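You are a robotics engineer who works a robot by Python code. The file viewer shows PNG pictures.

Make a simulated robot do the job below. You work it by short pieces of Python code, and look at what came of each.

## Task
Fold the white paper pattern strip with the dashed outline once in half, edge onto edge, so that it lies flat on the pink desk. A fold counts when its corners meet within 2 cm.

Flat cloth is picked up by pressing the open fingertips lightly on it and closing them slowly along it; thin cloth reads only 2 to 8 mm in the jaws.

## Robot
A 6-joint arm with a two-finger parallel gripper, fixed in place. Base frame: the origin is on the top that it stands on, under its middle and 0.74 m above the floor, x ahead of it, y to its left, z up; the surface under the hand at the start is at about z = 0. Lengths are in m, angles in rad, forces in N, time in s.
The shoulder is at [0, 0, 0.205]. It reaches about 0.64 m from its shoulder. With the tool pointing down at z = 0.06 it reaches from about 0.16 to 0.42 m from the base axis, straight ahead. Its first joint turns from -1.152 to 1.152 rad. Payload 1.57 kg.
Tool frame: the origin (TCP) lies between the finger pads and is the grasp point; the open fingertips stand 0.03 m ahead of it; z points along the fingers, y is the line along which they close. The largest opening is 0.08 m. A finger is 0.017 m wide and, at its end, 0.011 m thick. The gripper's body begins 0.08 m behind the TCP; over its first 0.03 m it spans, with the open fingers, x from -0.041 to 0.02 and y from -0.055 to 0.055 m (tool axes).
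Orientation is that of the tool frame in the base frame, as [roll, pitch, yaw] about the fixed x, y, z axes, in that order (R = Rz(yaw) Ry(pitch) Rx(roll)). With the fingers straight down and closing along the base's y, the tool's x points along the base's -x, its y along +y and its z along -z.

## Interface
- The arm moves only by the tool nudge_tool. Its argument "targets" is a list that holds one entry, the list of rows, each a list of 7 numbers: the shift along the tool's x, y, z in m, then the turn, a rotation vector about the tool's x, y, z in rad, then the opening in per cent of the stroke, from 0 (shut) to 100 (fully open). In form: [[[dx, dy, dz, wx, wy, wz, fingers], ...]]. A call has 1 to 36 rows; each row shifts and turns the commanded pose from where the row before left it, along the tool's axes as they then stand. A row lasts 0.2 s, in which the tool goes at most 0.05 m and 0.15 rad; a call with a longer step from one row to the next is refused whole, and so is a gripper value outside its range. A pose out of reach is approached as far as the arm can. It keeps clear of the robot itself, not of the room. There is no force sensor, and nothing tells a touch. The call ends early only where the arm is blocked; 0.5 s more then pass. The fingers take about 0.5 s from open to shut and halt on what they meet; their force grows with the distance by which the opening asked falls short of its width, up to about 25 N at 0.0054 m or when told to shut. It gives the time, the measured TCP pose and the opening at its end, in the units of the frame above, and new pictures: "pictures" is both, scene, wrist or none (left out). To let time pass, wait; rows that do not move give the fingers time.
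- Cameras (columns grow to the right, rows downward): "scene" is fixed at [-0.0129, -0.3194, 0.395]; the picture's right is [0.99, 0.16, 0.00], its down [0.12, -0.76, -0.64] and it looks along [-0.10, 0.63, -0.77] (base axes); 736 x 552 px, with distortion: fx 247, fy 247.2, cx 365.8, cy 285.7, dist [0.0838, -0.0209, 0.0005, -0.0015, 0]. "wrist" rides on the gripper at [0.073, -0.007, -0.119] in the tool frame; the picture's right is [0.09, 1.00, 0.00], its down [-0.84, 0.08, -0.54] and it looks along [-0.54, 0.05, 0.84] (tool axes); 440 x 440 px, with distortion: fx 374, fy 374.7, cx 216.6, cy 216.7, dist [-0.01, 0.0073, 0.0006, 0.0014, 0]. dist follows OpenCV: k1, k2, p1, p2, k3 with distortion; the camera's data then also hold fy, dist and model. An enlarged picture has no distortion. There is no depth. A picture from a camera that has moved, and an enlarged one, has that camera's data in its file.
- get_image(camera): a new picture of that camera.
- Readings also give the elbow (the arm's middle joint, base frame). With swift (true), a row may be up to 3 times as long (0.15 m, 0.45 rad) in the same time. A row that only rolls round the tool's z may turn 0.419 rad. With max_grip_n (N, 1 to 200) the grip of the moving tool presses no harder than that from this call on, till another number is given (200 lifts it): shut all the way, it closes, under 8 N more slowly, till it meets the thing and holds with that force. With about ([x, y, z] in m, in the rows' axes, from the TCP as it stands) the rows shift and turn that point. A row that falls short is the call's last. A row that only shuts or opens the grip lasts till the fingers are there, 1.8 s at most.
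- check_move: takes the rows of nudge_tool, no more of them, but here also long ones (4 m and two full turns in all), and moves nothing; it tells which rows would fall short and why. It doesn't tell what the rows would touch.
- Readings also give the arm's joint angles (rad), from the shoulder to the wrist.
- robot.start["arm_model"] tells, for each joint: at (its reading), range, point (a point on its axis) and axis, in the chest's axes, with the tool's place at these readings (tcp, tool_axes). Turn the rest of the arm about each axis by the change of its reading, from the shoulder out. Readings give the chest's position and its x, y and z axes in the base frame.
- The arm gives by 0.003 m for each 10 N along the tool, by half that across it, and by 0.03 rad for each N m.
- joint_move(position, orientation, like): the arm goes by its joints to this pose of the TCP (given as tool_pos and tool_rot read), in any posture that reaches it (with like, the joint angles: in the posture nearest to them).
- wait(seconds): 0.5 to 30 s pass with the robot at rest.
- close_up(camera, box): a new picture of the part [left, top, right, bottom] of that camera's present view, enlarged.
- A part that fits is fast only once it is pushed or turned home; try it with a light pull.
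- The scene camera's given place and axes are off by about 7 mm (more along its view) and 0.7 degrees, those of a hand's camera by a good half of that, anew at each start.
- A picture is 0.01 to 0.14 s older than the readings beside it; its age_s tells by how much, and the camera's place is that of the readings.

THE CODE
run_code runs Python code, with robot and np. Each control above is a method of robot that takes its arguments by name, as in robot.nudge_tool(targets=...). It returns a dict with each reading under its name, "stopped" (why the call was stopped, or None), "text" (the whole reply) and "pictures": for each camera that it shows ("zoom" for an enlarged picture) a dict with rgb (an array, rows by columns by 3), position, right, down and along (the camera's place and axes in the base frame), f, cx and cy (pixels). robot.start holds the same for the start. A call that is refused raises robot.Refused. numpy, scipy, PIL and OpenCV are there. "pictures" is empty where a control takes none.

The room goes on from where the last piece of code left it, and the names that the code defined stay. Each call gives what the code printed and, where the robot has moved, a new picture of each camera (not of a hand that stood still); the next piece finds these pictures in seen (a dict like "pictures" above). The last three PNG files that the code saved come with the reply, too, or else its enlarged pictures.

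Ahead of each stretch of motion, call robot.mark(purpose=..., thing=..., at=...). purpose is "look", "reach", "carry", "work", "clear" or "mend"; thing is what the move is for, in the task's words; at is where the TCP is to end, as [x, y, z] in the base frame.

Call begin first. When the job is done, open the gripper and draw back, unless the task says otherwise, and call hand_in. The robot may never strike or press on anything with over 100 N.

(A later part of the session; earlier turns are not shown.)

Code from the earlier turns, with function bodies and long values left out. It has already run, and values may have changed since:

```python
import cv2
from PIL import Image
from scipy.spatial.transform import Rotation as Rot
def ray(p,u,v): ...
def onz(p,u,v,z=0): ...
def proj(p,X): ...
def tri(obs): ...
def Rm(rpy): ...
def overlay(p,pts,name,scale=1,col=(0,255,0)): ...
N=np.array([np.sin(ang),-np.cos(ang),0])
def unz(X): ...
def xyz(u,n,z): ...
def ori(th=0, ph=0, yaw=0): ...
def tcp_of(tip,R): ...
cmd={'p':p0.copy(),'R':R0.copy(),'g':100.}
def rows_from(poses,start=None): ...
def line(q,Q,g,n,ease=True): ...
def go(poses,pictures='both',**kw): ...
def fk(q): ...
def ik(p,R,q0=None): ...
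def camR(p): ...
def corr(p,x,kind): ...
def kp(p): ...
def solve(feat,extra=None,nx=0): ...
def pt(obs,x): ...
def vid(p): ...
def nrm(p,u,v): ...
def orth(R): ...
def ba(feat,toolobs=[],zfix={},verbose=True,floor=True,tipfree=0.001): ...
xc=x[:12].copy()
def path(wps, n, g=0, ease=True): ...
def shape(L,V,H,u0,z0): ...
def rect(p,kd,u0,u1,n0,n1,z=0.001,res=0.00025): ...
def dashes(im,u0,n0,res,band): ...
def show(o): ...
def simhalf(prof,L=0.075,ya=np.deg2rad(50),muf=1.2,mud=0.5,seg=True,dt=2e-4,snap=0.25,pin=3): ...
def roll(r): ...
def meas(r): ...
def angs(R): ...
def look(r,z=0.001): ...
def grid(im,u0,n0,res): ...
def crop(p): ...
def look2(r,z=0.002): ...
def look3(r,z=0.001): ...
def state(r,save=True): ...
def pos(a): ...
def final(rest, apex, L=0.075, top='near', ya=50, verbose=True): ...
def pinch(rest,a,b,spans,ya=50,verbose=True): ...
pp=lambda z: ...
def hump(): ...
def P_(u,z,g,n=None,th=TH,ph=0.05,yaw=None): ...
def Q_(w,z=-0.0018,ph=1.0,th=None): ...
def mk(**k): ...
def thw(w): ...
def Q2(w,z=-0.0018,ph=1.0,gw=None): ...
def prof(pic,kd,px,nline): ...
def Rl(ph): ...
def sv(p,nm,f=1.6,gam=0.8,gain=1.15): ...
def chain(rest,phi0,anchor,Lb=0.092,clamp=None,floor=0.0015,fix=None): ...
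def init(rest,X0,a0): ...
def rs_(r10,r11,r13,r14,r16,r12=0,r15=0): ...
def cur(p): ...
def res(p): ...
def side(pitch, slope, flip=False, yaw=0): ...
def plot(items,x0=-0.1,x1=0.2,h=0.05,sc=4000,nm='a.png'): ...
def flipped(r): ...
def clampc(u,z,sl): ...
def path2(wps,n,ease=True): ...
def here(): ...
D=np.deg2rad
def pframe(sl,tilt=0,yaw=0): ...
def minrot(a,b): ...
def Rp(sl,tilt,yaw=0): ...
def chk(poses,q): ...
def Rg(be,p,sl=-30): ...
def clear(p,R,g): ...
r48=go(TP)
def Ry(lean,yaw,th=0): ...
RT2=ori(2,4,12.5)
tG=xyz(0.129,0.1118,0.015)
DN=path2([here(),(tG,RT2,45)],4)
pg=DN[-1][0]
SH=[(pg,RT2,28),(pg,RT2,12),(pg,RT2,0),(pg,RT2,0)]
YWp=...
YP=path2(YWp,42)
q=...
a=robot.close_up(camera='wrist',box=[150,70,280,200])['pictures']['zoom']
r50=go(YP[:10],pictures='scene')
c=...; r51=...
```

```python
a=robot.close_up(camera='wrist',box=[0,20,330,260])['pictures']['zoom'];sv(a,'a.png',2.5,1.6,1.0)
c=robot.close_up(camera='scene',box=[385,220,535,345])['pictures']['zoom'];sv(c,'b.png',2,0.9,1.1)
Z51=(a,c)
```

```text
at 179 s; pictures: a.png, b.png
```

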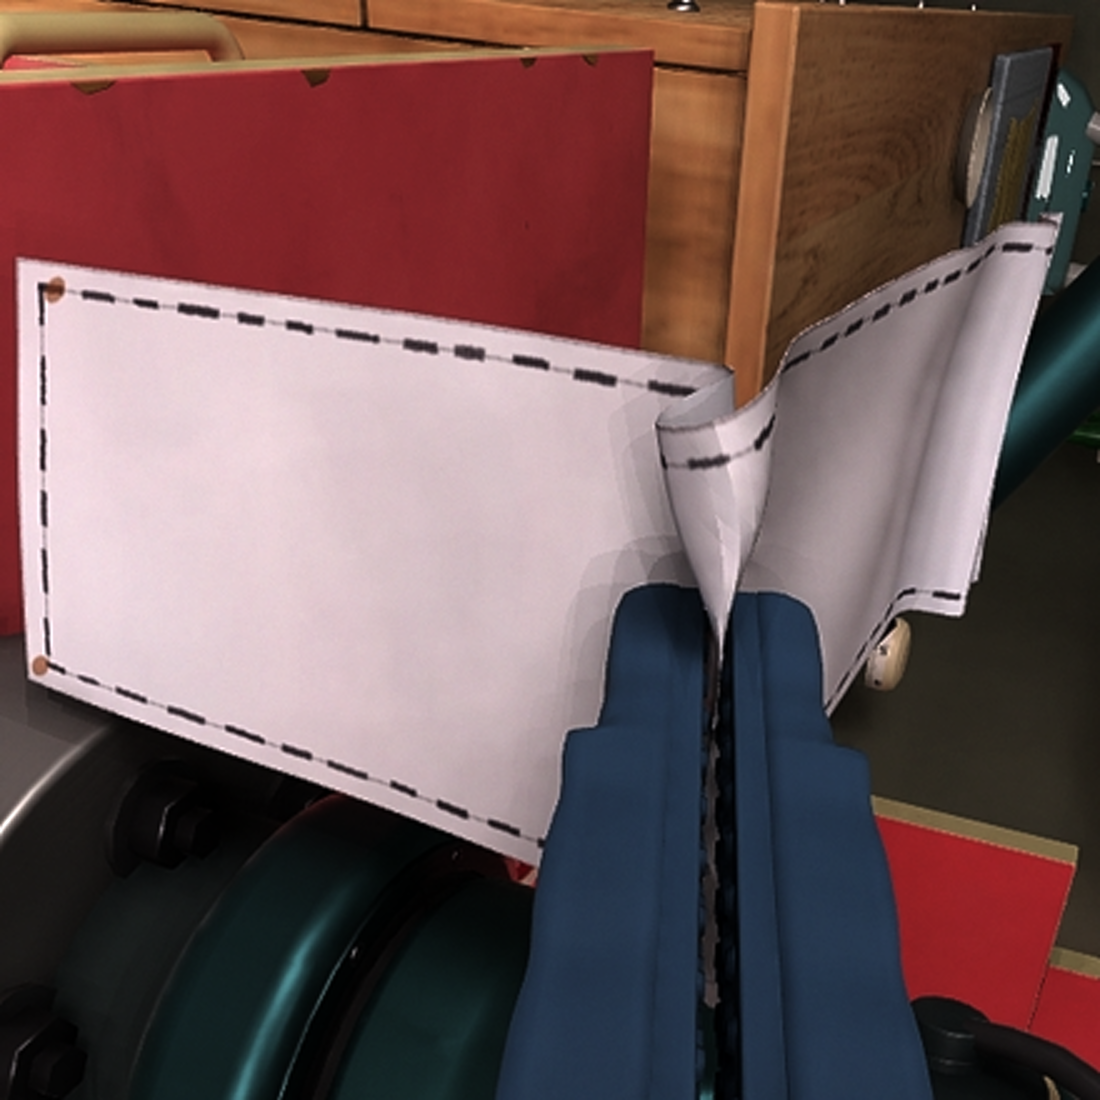

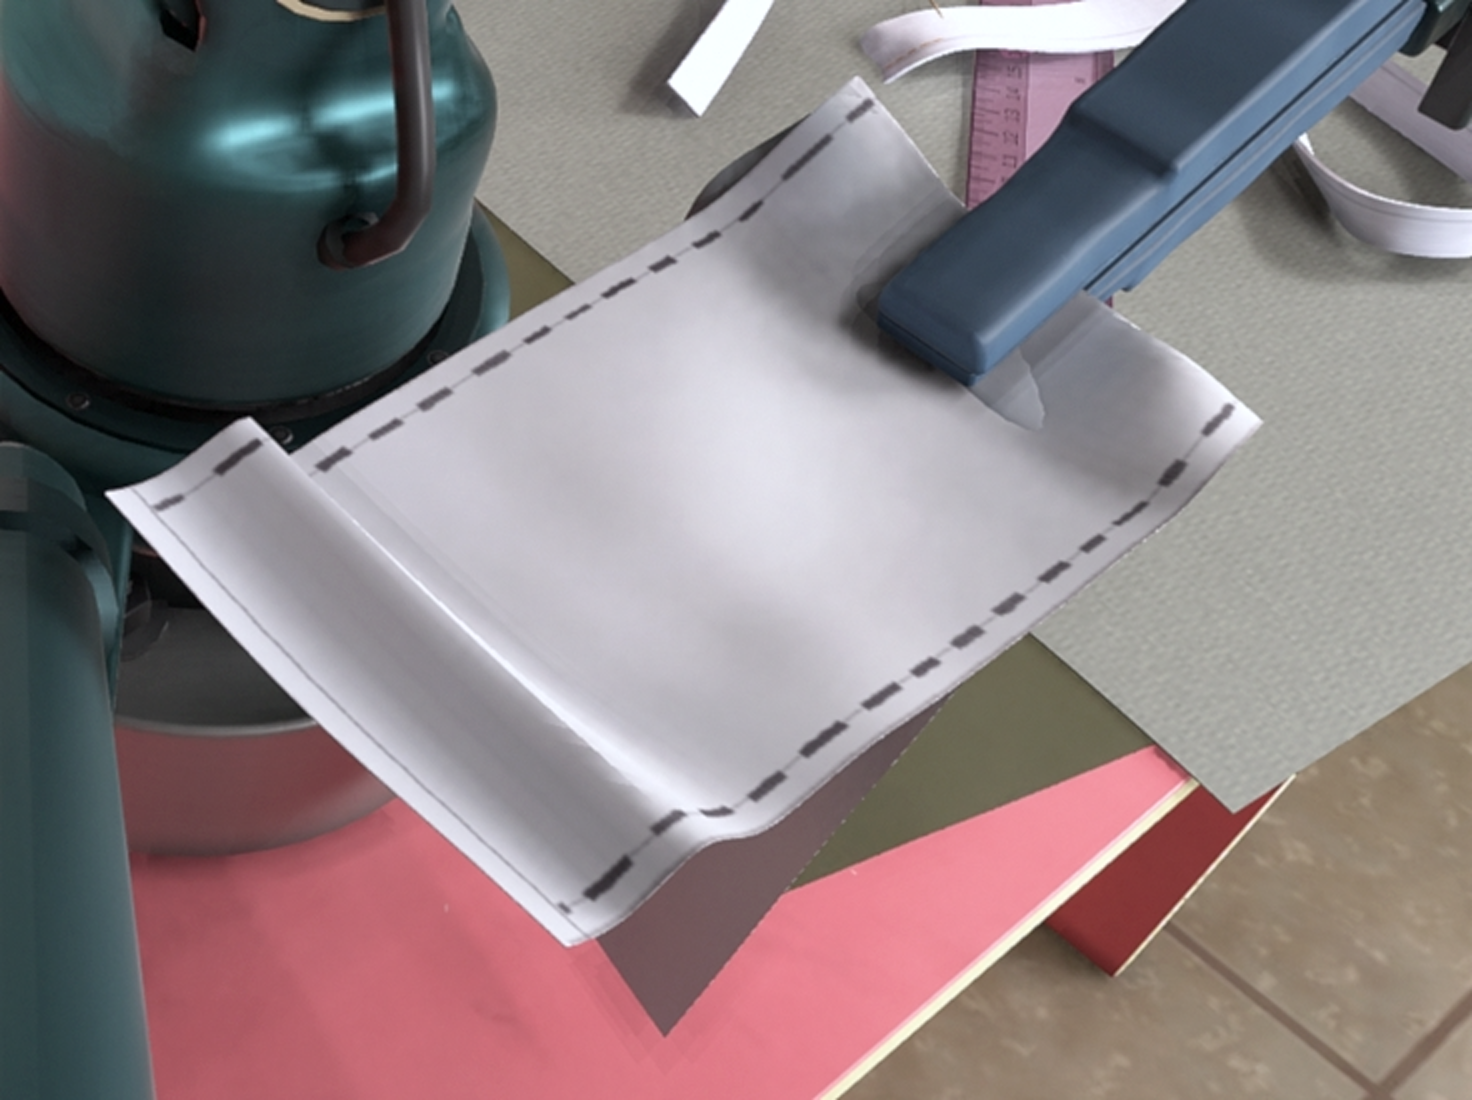

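```python
a,c=Z51;aw=corr(a,xc,'w');cs=corr(c,xc,'s');T={}
for nm,pw,ps in (('near +n',(16,258),(667,1037)),('far +n',(1063,214),(568,946)),('far -n',(978,582),(105,493)),('r25 -n',(963,616),(250,418)),('fold +n',(738,415),(1265,425)),('neck far +n',(790,345),(1160,535))):
    X,e=tri([(aw,pw[0]/2.5,pw[1]/2.5),(cs,ps[0]/2,ps[1]/2)]);T[nm]=unz(X);print(nm,unz(X).round(4),np.round(e,4))
o,d=ray(aw,29/2.5,679/2.5);print('near -n',[(unz(o+d*t).round(4),round(np.linalg.norm(unz(o+d*t)-T['near +n']),4)) for t in (0.24,0.25,0.26,0.27,0.28,0.29)])
o,d=ray(cs,858/2,76/2);print('fold -n',[(unz(o+d*(z-o[2])/d[2]).round(4)) for z in (0.168,0.172,0.176,0.18)])
o,d=ray(aw,730/2.5,368/2.5);print('near valley +n',[unz(o+d*t).round(4) for t in (0.15,0.155,0.16,0.165)])
```

```text
near +n [-0.0165  0.1504  0.0281] [0.0022 0.0022]
far +n [-0.1154  0.1666  0.1903] [0.0024 0.0024]
far -n [-0.112   0.0877  0.1887] [0.0023 0.0023]
r25 -n [-0.0888  0.0892  0.1885] [0.0022 0.0022]
fold +n [0.0363 0.1636 0.1706] [0.0021 0.0021]
neck far +n [0.0095 0.1652 0.1685] [0.0029 0.0029]
near -n [(array([0.0164, 0.0883, 0.0464]), np.float64(0.0726)), (array([0.0106, 0.0837, 0.0398]), np.float64(0.0729)), (array([0.0047, 0.079 , 0.0332]), np.float64(0.0746)), (array([-0.0011,  0.0743,  0.0266]), np.float64(0.0776)), (array([-0.007 ,  0.0697,  0.0199]), np.float64(0.0817)), (array([-0.0128,  0.065 ,  0.0133]), np.float64(0.0867))]
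fold -n [array([0.0552, 0.0813, 0.168 ]), array([0.05  , 0.0837, 0.172 ]), array([0.0448, 0.0862, 0.176 ]), array([0.0395, 0.0887, 0.18  ])]
near valley +n [array([0.018 , 0.1609, 0.1647]), array([0.0134, 0.1596, 0.1634]), array([0.0088, 0.1583, 0.162 ]), array([0.0041, 0.157 , 0.1607])]
at 179 s; pictures: none, as the robot has not moved
```

```python
cv=cmd['R'].T@(xyz(-0.008,0.078,-0.005));cv/=np.linalg.norm(cv)
def Rr(lean,roll): return Ry(lean,180)@Rot.from_rotvec([0,0,D(roll)]).as_matrix()
for lean in (72,50,42): print(lean,[(ro,unz(Rr(lean,ro)@cv).round(3)[[0,2]]) for ro in (-4,0,4)])
ro=min((-3,3),key=lambda r_:abs((Rr(50,r_)@cv)[2]));print(ro)
LW=[here(),(xyz(0.02,0.126,0.14),Rr(72,ro*.6),0),(xyz(0.042,0.126,0.122),Rr(70,ro),0),(xyz(0.06,0.126,0.095),Rr(66,ro),0),(xyz(0.048,0.126,0.06),Rr(60,ro),0),(xyz(0.022,0.126,0.031),Rr(55,ro),0),(xyz(0.007,0.126,0.017),Rr(51,ro),0)]
LD=path2(LW,20)
q=np.array(r51['joint angles'])
for p,R,g in LD[1::2]:
    q=ik(p,R,q);print(unz(p+0.03*R[:,2]).round(3),'q',q.round(2))
ck=robot.check_move(targets=[rows_from(LD)])['text'];print(ck)
if ck.startswith('every'):
    robot.mark(purpose='carry',thing='white paper pattern strip',at=list(map(float,LD[-1][0])))
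    r52=go(LD[:10])
    c=robot.close_up(camera='scene',box=[380,240,560,385])['pictures']['zoom']
```

```text
72 [(-4, array([-0.08 , -0.129])), (0, array([-0.102, -0.064])), (4, array([-0.123,  0.002]))]
50 [(-4, array([-0.026, -0.15 ])), (0, array([-0.071, -0.097])), (4, array([-0.115, -0.044]))]
42 [(-4, array([-0.005, -0.152])), (0, array([-0.056, -0.106])), (4, array([-0.108, -0.06 ]))]
3
[0.017 0.125 0.149] q [-0.46  0.62 -0.    2.01 -0.32  1.74 -1.71]
[0.024 0.126 0.135] q [-0.47  0.68  0.    1.98 -0.31  1.71 -1.68]
[0.042 0.126 0.122] q [-0.49  0.74  0.    1.88 -0.29  1.72 -1.67]
[0.057 0.126 0.105] q [-0.5   0.8   0.    1.81 -0.27  1.7  -1.67]
[0.059 0.126 0.085] q [-0.49  0.81 -0.    1.83 -0.27  1.61 -1.66]
[0.051 0.126 0.065] q [-0.48  0.8  -0.    1.92 -0.27  1.47 -1.65]
[0.039 0.126 0.048] q [-0.46  0.79 -0.    2.02 -0.29  1.33 -1.63]
[0.025 0.126 0.034] q [-0.43  0.77 -0.    2.13 -0.32  1.2  -1.61]
[0.015 0.126 0.024] q [-0.41  0.75 -0.    2.22 -0.35  1.09 -1.59]
[0.007 0.126 0.017] q [-0.38  0.73 -0.    2.29 -0.37  1.   -1.58]
every row is in reach
t 181.1 stopped None w 0.0019 q [-0.492, 0.805, 0.0, 1.834, -0.267, 1.607, -1.658]
 tip unz [0.0575 0.1262 0.0878] err [-0.0012  0.0002  0.0024] rot err [-0.0023 -0.0016  0.0045]
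at 181 s; pictures: scene, wrist, 309_zoom.png
```

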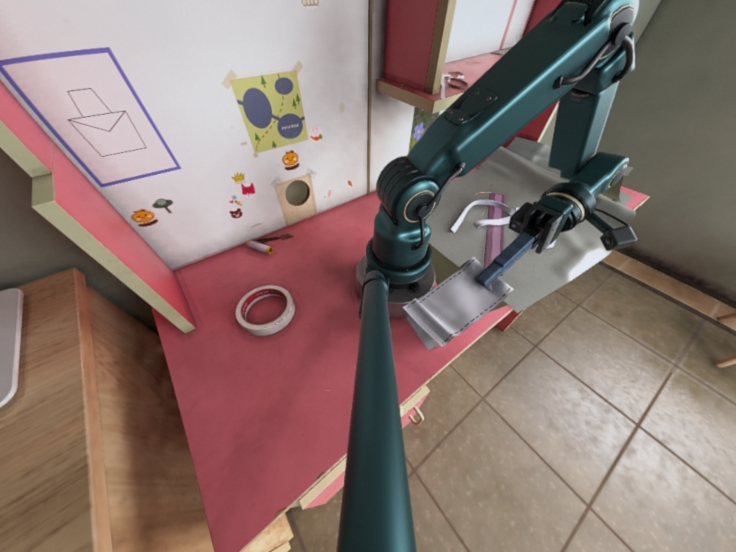

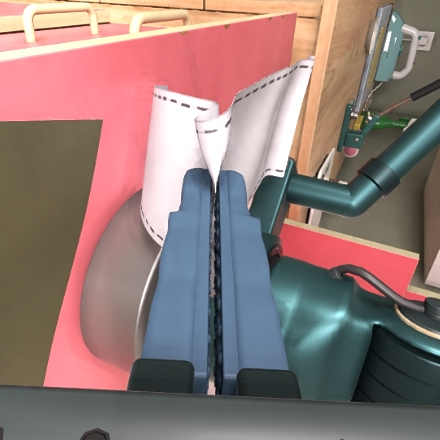

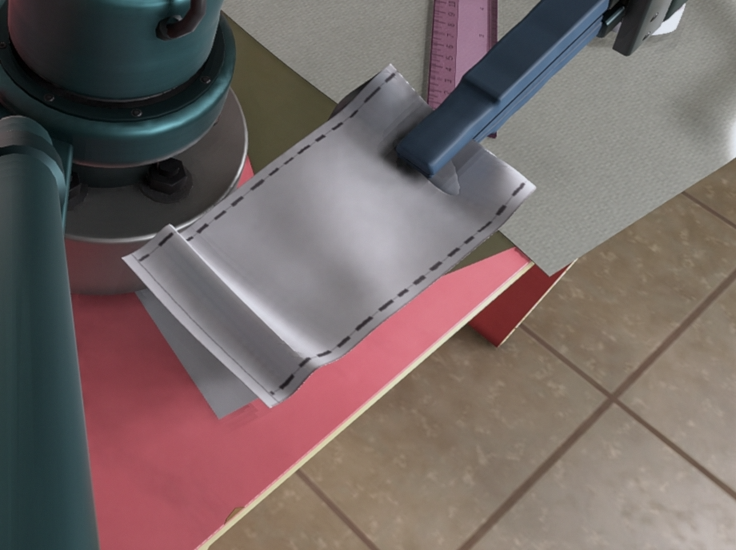

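```python
cs=corr(c,xc,'s')
for nm,ps,zs in (('near +n',(219,419),(0.002,0.01)),('near edge',(136,292),(0.002,0.01)),('far +n',(271,408),(0.09,0.10,0.11)),('far -n',(121,258),(0.09,0.10,0.11))):
    o,d=ray(cs,*ps);print(nm,[unz(o+d*(z-o[2])/d[2]).round(4) for z in zs])
a=robot.close_up(camera='wrist',box=[120,50,330,260])['pictures']['zoom'];sv(a,'a.png',2.5,1.6,1.0)
c=robot.close_up(camera='scene',box=[395,245,525,355])['pictures']['zoom'];sv(c,'b.png',2,0.9,1.1)
Z52=(a,c)
```

```text
near +n [array([-0.0481,  0.1402,  0.002 ]), array([-0.052 ,  0.1419,  0.01  ])]
near edge [array([-0.0329,  0.0703,  0.002 ]), array([-0.0371,  0.0733,  0.01  ])]
far +n [array([-0.0739,  0.1659,  0.09  ]), array([-0.0794,  0.1677,  0.1   ]), array([-0.0849,  0.1694,  0.11  ])]
far -n [array([-0.0736,  0.0891,  0.09  ]), array([-0.0791,  0.0934,  0.1   ]), array([-0.0845,  0.0977,  0.11  ])]
at 181 s; pictures: a.png, b.png
```

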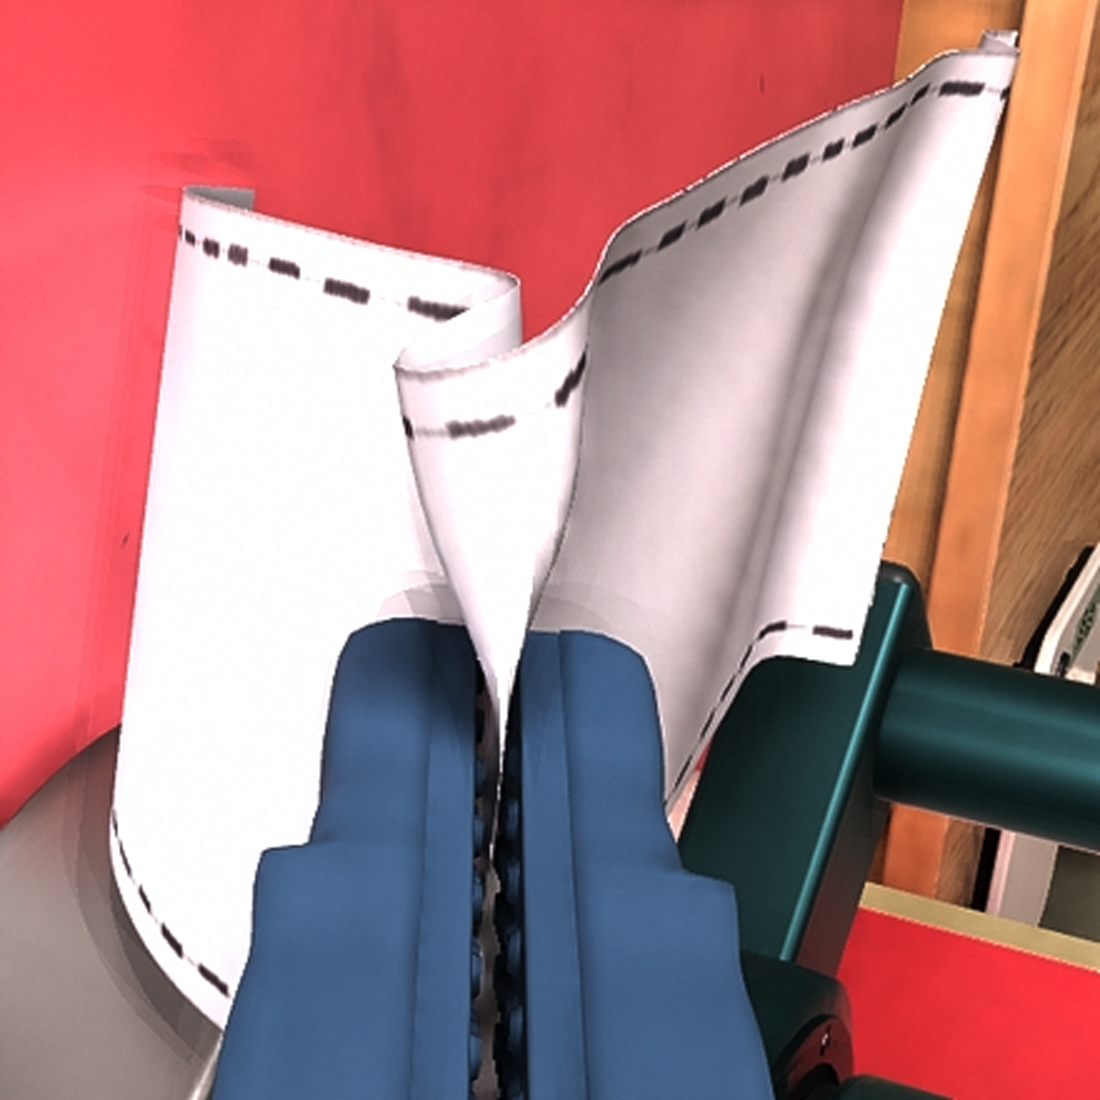

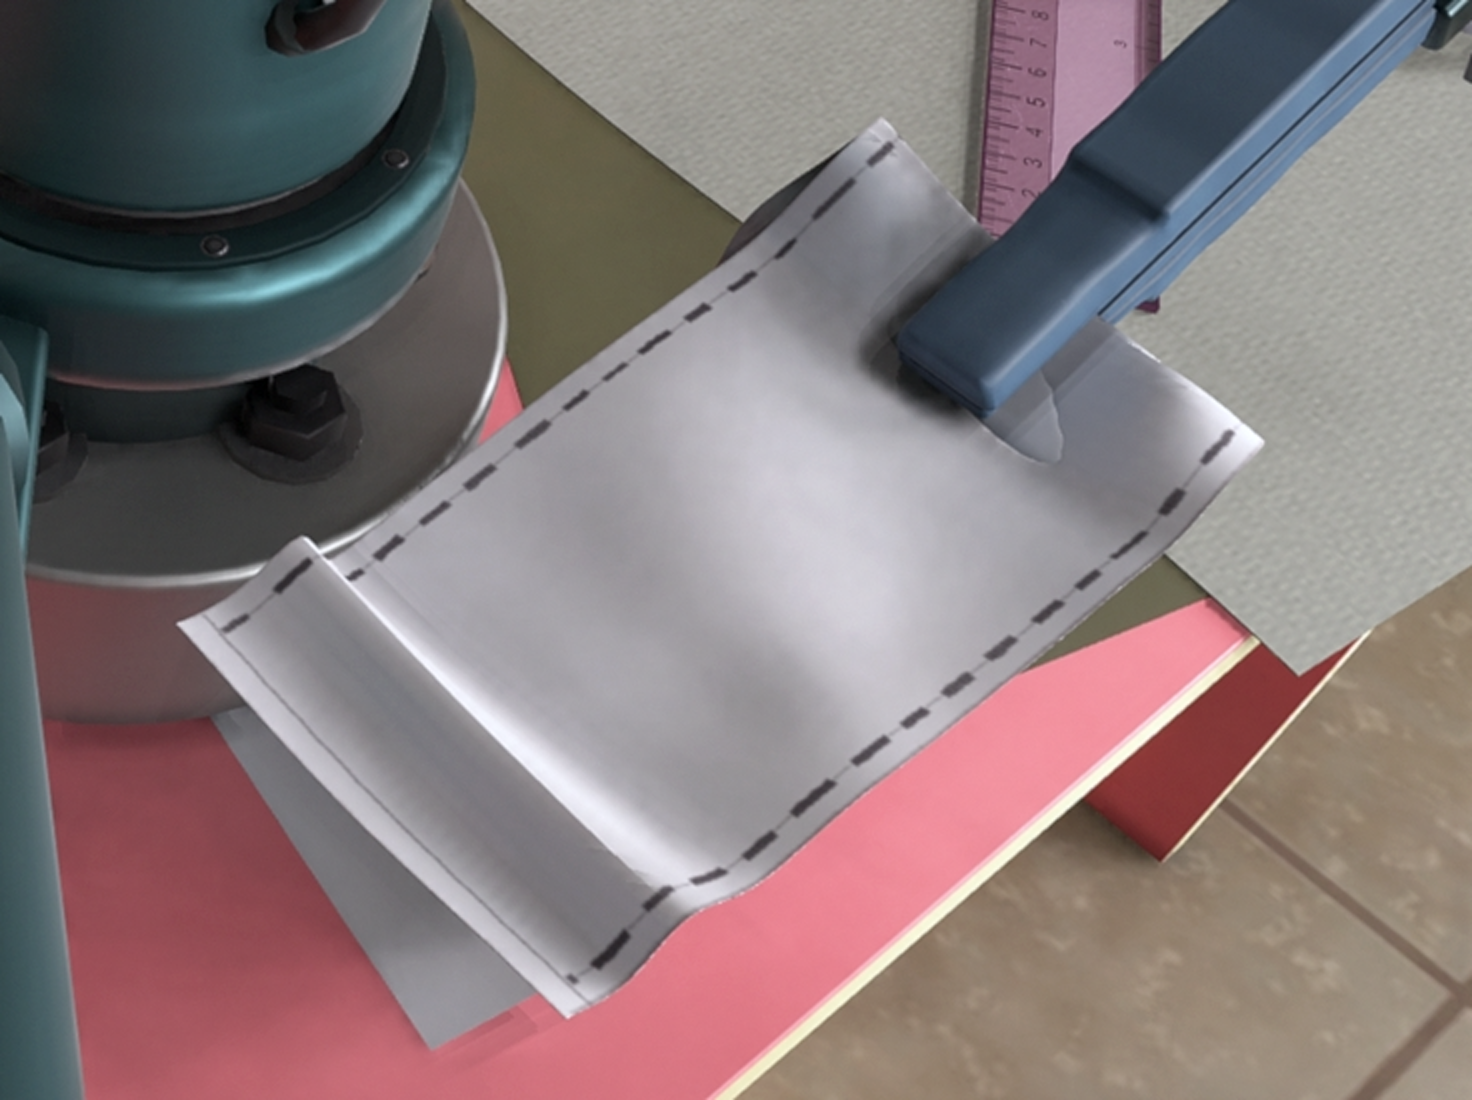

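```python
r53=go(LD[10:])
a=robot.close_up(camera='wrist',box=[150,40,330,220])['pictures']['zoom'];sv(a,'a.png',2.5,1.6,1.0)
c=robot.close_up(camera='scene',box=[335,290,485,405])['pictures']['zoom'];sv(c,'b.png',2,0.9,1.1)
Z53=(a,c)
```

```text
t 184.0 stopped None w 0.0019 q [-0.382, 0.724, 0.0, 2.288, -0.37, 1.007, -1.576]
 tip unz [0.007  0.1263 0.0179] err [-0.0001  0.0004  0.001 ] rot err [ 0.0037 -0.0027  0.0013]
at 184 s; pictures: scene, wrist, a.png, b.png
```

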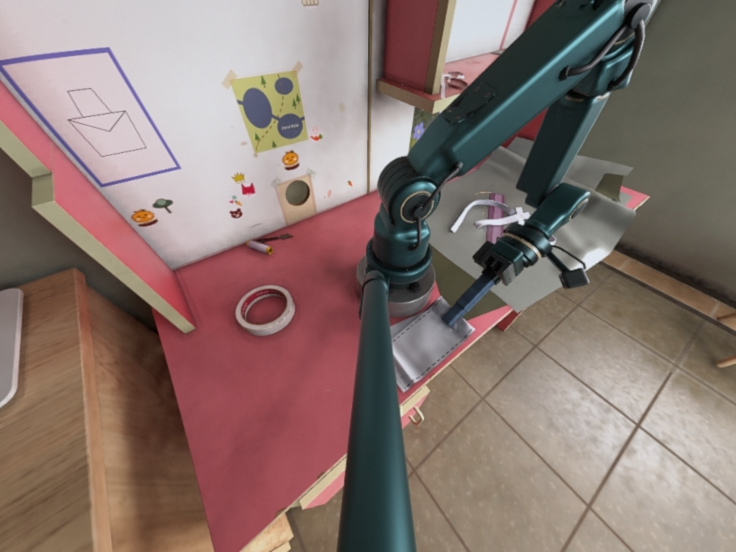

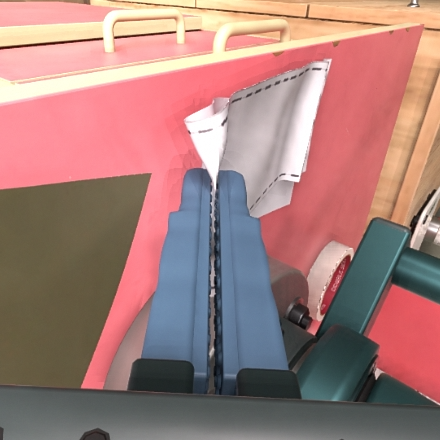

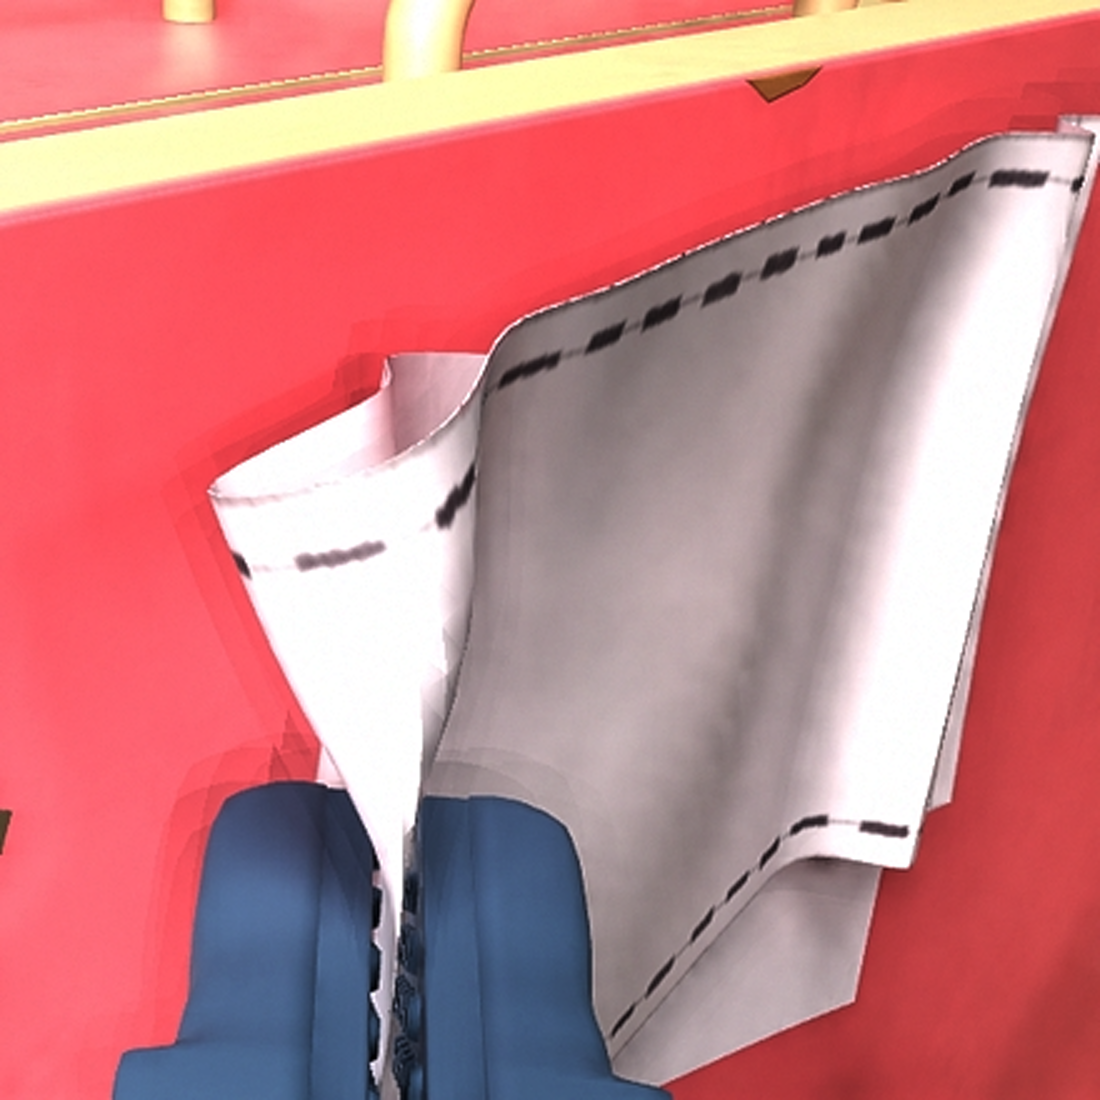

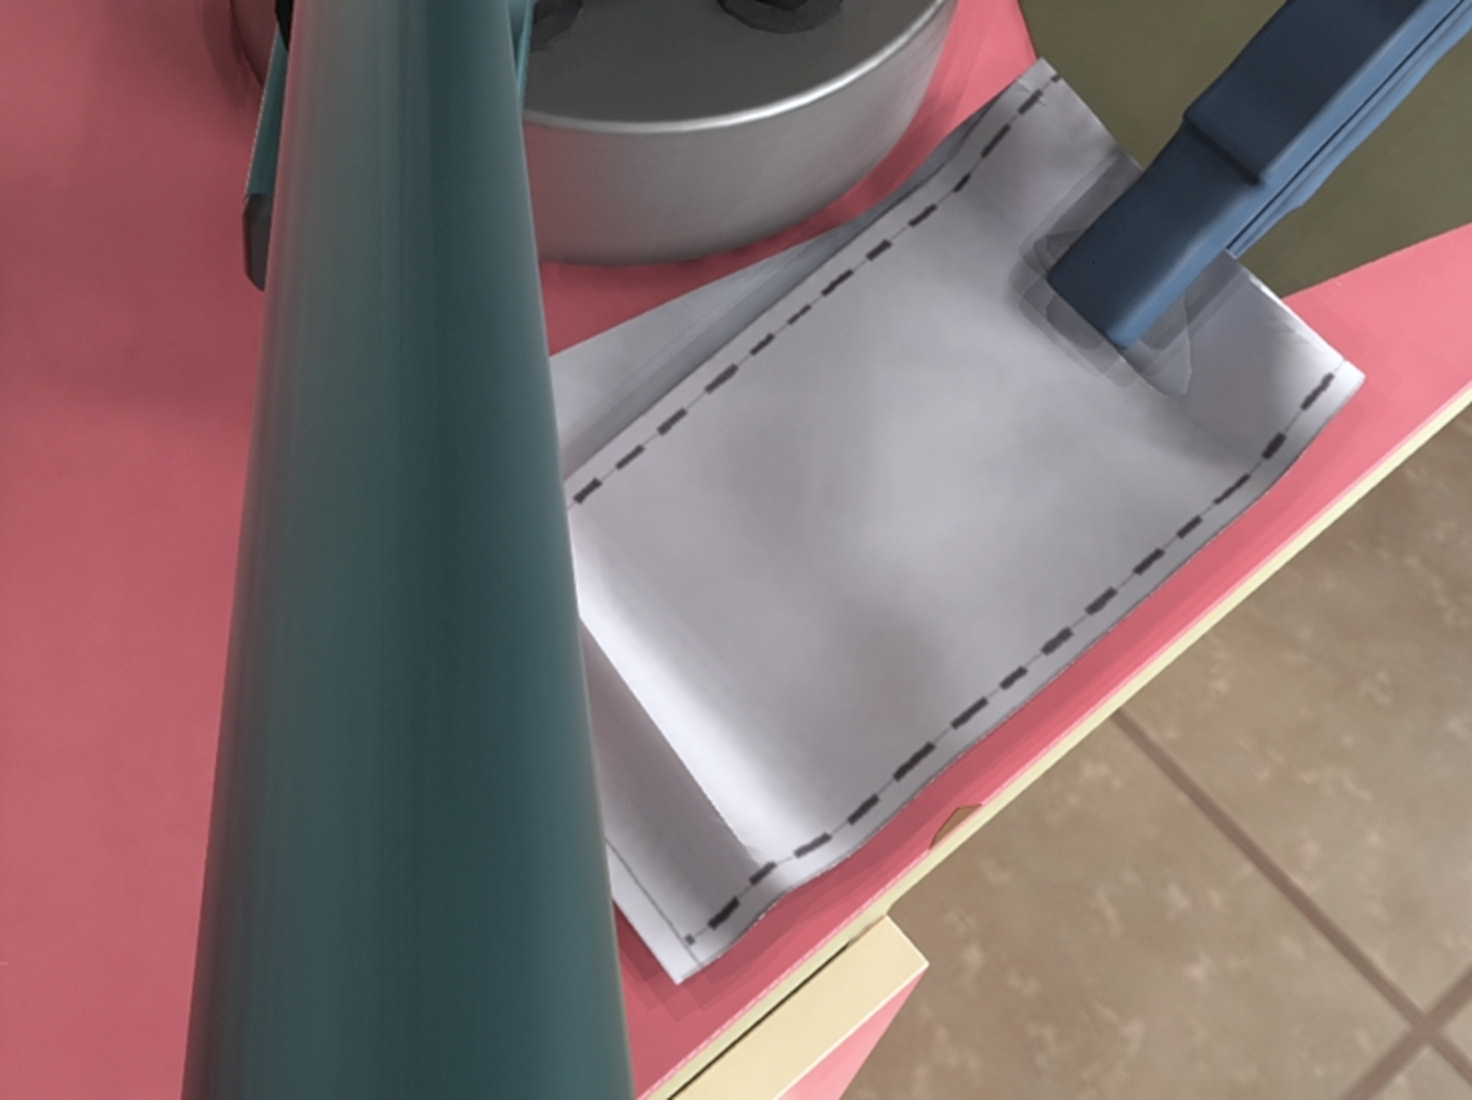

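```python
a,c=Z53;aw=corr(a,xc,'w');cs=corr(c,xc,'s')
def pz(P,px,f,zs):
    o,d=ray(P,px[0]/f,px[1]/f);return [unz(o+d*(z-o[2])/d[2]).round(4) for z in zs]
print('near -n',pz(aw,(853,1000),2.5,(0.001,0.003)))
print('far -n',pz(aw,(950,803),2.5,(0.002,0.006,0.01,0.015)))
print('far +n',pz(cs,(679,984),2,(0.002,0.006,0.01,0.015)))
print('near edge',pz(cs,(552,358),2,(0.002,)),pz(cs,(830,228),2,(0.002,)))
print('near +n edge w',pz(aw,(390,356),2.5,(0.002,0.006,0.01)),pz(aw,(485,354),2.5,(0.002,0.005)))
print('r13 +n',pz(aw,(210,490),2.5,(0.015,0.02,0.025)))
X,e=tri([(aw,905/2.5,868/2.5),(aw,905/2.5,868/2.5+1e-3)]) if False else (None,None)
```

```text
near -n [array([-0.1122,  0.058 ,  0.001 ]), array([-0.1079,  0.0607,  0.003 ])]
far -n [array([-0.1288,  0.0802,  0.002 ]), array([-0.1196,  0.0847,  0.006 ]), array([-0.1105,  0.0892,  0.01  ]), array([-0.099 ,  0.0949,  0.015 ])]
far +n [array([-0.1259,  0.1651,  0.002 ]), array([-0.1271,  0.1657,  0.006 ]), array([-0.1282,  0.1663,  0.01  ]), array([-0.1297,  0.1669,  0.015 ])]
near edge [array([-0.0701,  0.0693,  0.002 ])] [array([-0.0091,  0.0796,  0.002 ])]
near +n edge w [array([-0.0134,  0.1574,  0.002 ]), array([-0.0084,  0.1591,  0.006 ]), array([-0.0035,  0.1608,  0.01  ])] [array([-0.0252,  0.1554,  0.002 ]), array([-0.0212,  0.1567,  0.005 ])]
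r13 +n [array([0.02  , 0.1579, 0.015 ]), array([0.0253, 0.1603, 0.02  ]), array([0.0305, 0.1626, 0.025 ])]
at 184 s; pictures: none, as the robot has not moved
```

```python
PR=path2([here(),(xyz(0.014,0.126,0.0105),Rr(46,2),0),(xyz(0.02,0.126,0.0078),Rr(41,1),0)],6)
robot.mark(purpose='work',thing='white paper pattern strip',at=list(map(float,PR[-1][0])))
r54=go(PR)
a=robot.close_up(camera='wrist',box=[165,50,355,240])['pictures']['zoom'];sv(a,'a.png',2.5,1.6,1.0)
c=robot.close_up(camera='scene',box=[375,290,495,395])['pictures']['zoom'];sv(c,'b.png',2,0.9,1.1)
Z54=(a,c)
```

```text
t 185.7 stopped None w 0.0019 q [-0.353, 0.606, 0.0, 2.379, -0.374, 0.862, -1.642]
 tip unz [0.0194 0.1253 0.0099] err [-0.0006 -0.0006  0.0021] rot err [-0.0021 -0.0008  0.0002]
at 186 s; pictures: scene, wrist, a.png, b.png
```

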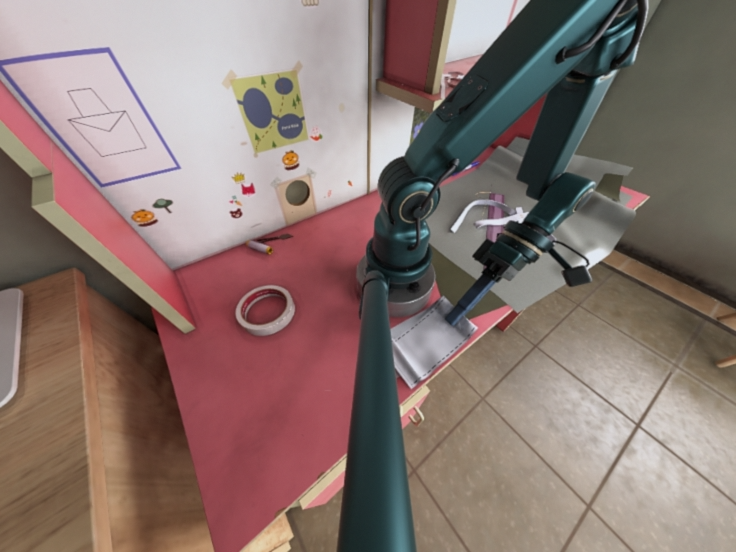

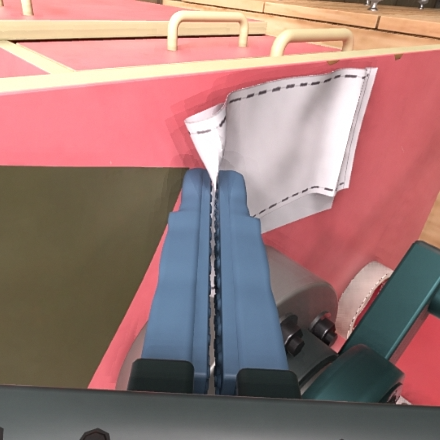

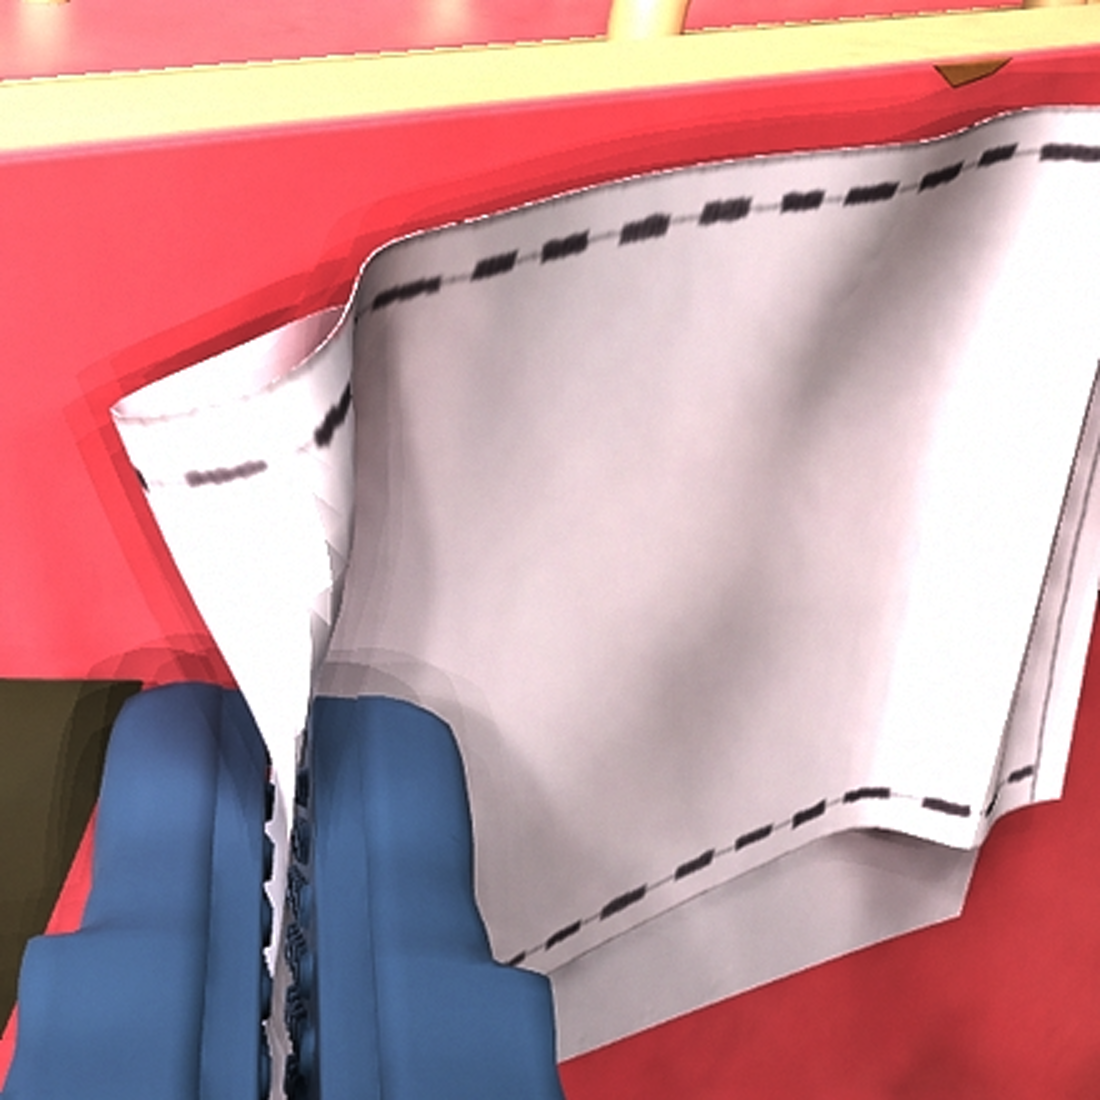

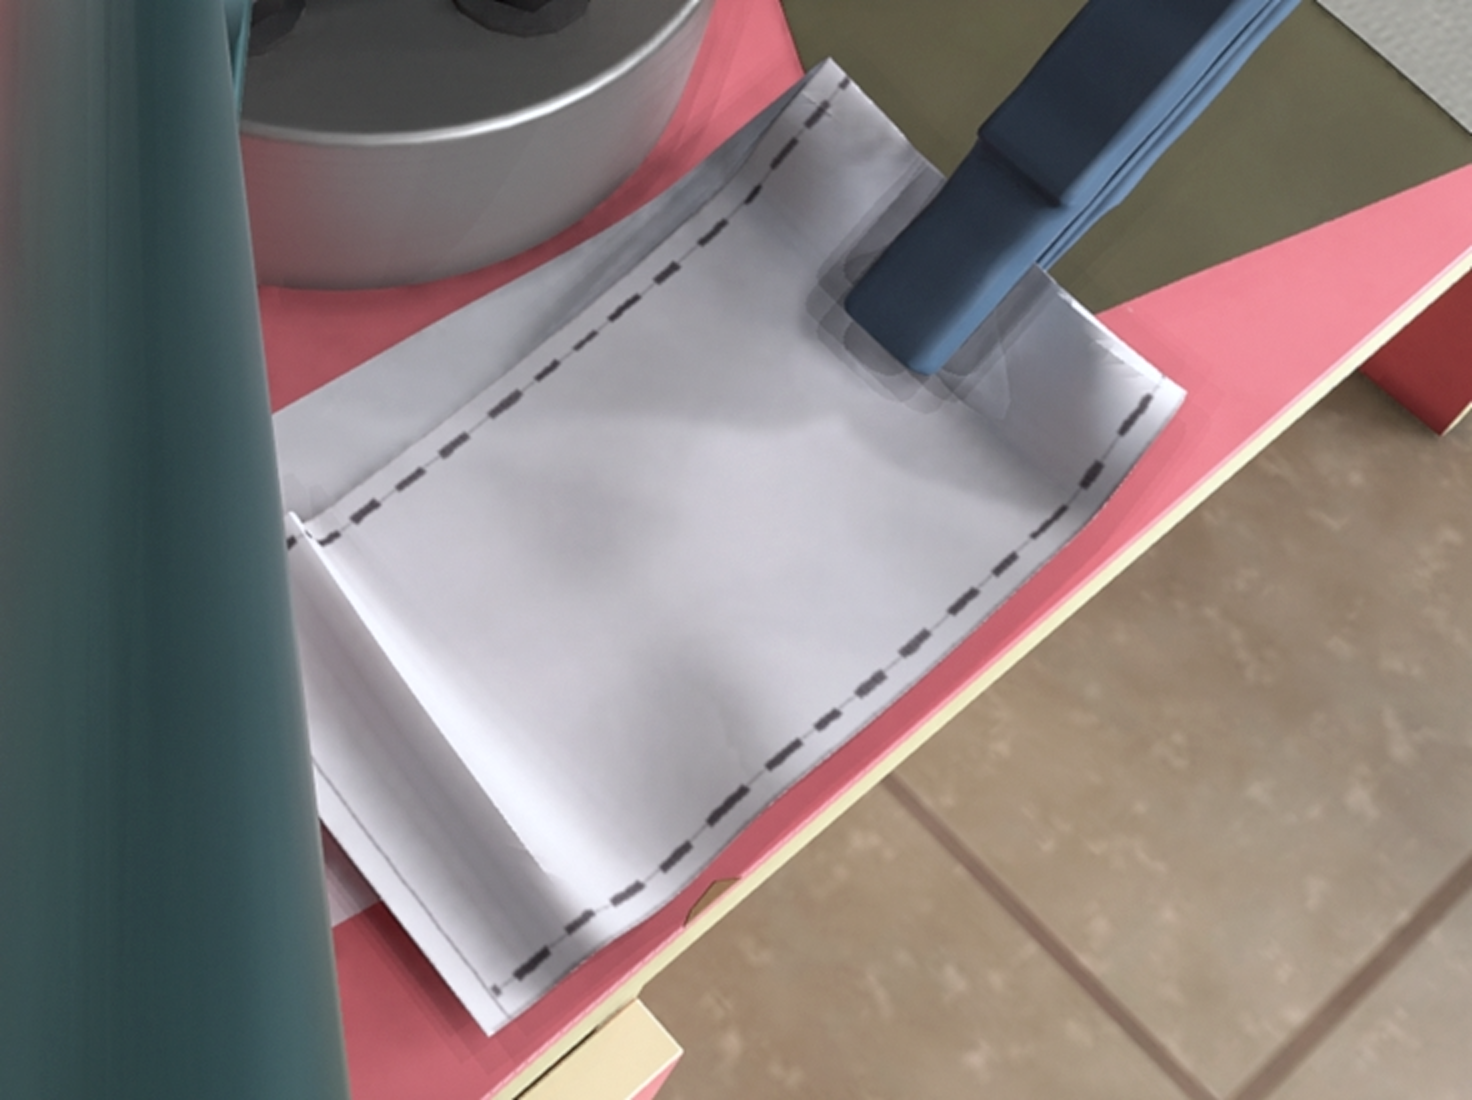

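```python
a,c=Z54;aw=corr(a,xc,'w');cs=corr(c,xc,'s')
print('near -n',pz(aw,(961,915),2.5,(0.001,0.003)))
print('near -n edge w',pz(aw,(560,1062),2.5,(0.001,0.003)))
print('far -n',pz(aw,(1062,798),2.5,(0.002,0.006,0.01)))
print('far +n',pz(cs,(492,1034),2,(0.002,0.006,0.01)))
print('near -n edge',pz(cs,(272,415),2,(0.001,)),pz(cs,(450,318),2,(0.001,)),pz(cs,(640,212),2,(0.001,0.003)))
print('near +n edge',pz(cs,(332,926),2,(0.001,)),pz(cs,(380,902),2,(0.001,)))
print('near +n edge w',pz(aw,(335,307),2.5,(0.001,0.004)))
print('r13 +n',pz(aw,(112,408),2.5,(0.008,0.012,0.016,0.02)))
for nm,pw,ps in (('L18',(405,293),(1049,522)),('L19',(494,266),(1005,565)),('L21',(645,227),(914,643)),('L24',(870,194),(783,754)),('L26',(998,156),(676,857)),('L17',(351,345),(1091,474)),('L16',(333,420),(1135,415))):
    X,e=tri([(aw,pw[0]/2.5,pw[1]/2.5),(cs,ps[0]/2,ps[1]/2)]);print(nm,unz(X).round(4),np.round(e,4))
A=rect(c,'s',-0.14,0.06,0.04,0.19,z=0.002,res=0.0002);Image.fromarray(A).save('c.png')
```

```text
near -n [array([-0.1134,  0.065 ,  0.001 ]), array([-0.1095,  0.0674,  0.003 ])]
near -n edge w [array([-0.035 ,  0.0736,  0.001 ]), array([-0.0324,  0.0758,  0.003 ])]
far -n [array([-0.1298,  0.0778,  0.002 ]), array([-0.1213,  0.0822,  0.006 ]), array([-0.1127,  0.0865,  0.01  ])]
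far +n [array([-0.1129,  0.1682,  0.002 ]), array([-0.1142,  0.1687,  0.006 ]), array([-0.1155,  0.1692,  0.01  ])]
near -n edge [array([-0.0727,  0.0725,  0.001 ])] [array([-0.0359,  0.0765,  0.001 ])] [array([0.0061, 0.0806, 0.001 ]), array([0.0049, 0.0813, 0.003 ])]
near +n edge [array([-0.1209,  0.1426,  0.001 ])] [array([-0.1128,  0.1442,  0.001 ])]
near +n edge w [array([0.0068, 0.1588, 0.001 ]), array([0.0096, 0.1599, 0.004 ])]
r13 +n [array([0.0326, 0.1573, 0.008 ]), array([0.0357, 0.159 , 0.012 ]), array([0.0388, 0.1606, 0.016 ]), array([0.0419, 0.1623, 0.02  ])]
L18 [0.01   0.1639 0.0112] [0.0011 0.0011]
L19 [-0.0005  0.1642  0.0095] [0.0012 0.0012]
L21 [-0.0206  0.1641  0.0066] [0.001 0.001]
L24 [-0.0504  0.164   0.0066] [0.0012 0.0012]
L26 [-0.0737  0.1649  0.0041] [0.0014 0.0014]
L17 [0.0191 0.1629 0.0158] [0.0012 0.0012]
L16 [0.0277 0.1616 0.0237] [0.0012 0.0012]
at 186 s; pictures: c.png
```

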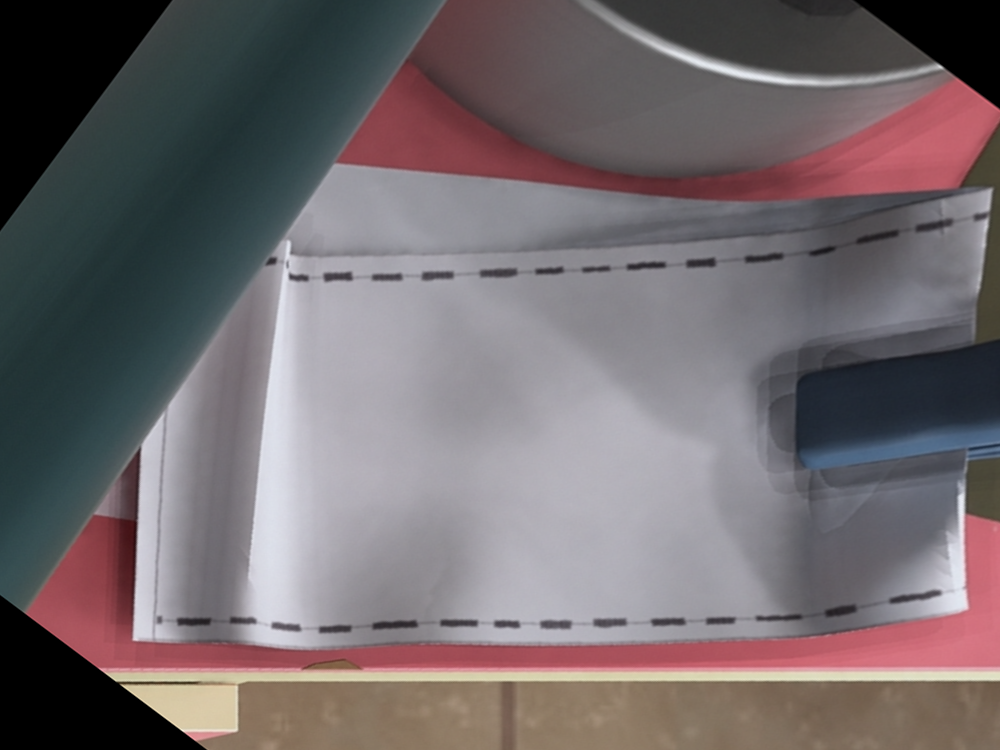

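```python
R5=Rr(58,0);t5=xyz(0.018,0.125,0.0135)
E1=path2([here(),(t5,R5,0)],4);p5=E1[-1][0];y5=R5[:,1];print(unz(y5))
OP=[(p5+y5*0.004,R5,12),(p5+y5*0.008,R5,22),(p5+y5*0.008,R5,22)]
robot.mark(purpose='mend',thing='white paper pattern strip',at=list(map(float,p5)))
r55=go(E1,pictures='both')
cA=robot.close_up(camera='scene',box=[375,290,495,395])['pictures']['zoom']
r56=go(OP,pictures='both')
cB=robot.close_up(camera='scene',box=[375,290,495,395])['pictures']['zoom']
r57=go([(p5+y5*0.004,R5,10),(p5,R5,0),(p5,R5,0)],pictures='both')
cC=robot.close_up(camera='scene',box=[375,290,495,395])['pictures']['zoom']
ims=[rect(p,'s',-0.14,0.06,0.045,0.185,z=0.002,res=0.00025) for p in (cA,cB,cC)]
Image.fromarray(np.vstack(ims)).save('a.png')
Image.fromarray(np.hstack([cv2.resize(r['pictures']['wrist']['rgb'][30:260,150:380],(560,560),interpolation=cv2.INTER_CUBIC) for r in (r55,r56,r57)])).save('b.png')
sv(cB,'c.png',2,0.9,1.1)
```

```text
[-0.5299 -0.      0.848 ]
t 187.0 stopped None w 0.0019 q [-0.429, 0.881, 0.0, 2.114, -0.33, 1.148, -1.628]
 tip unz [0.0174 0.1253 0.0159] err [-0.0006  0.0005  0.0025] rot err [ 0.0037 -0.0038  0.0012]
t 187.9 stopped None w 0.0177 q [-0.421, 0.852, 0.0, 2.142, -0.339, 1.147, -1.63]
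 tip unz [0.0133 0.1264 0.0214] err [-0.0005  0.0014  0.0012] rot err [ 0.0037 -0.0021  0.0001]
t 188.8 stopped None w 0.0015 q [-0.428, 0.883, 0.0, 2.115, -0.332, 1.145, -1.628]
 tip unz [0.0168 0.1252 0.0148] err [-0.0012  0.0004  0.0014] rot err [ 0.0037 -0.0049  0.0031]
at 189 s; pictures: scene, wrist, a.png, b.png, c.png
```

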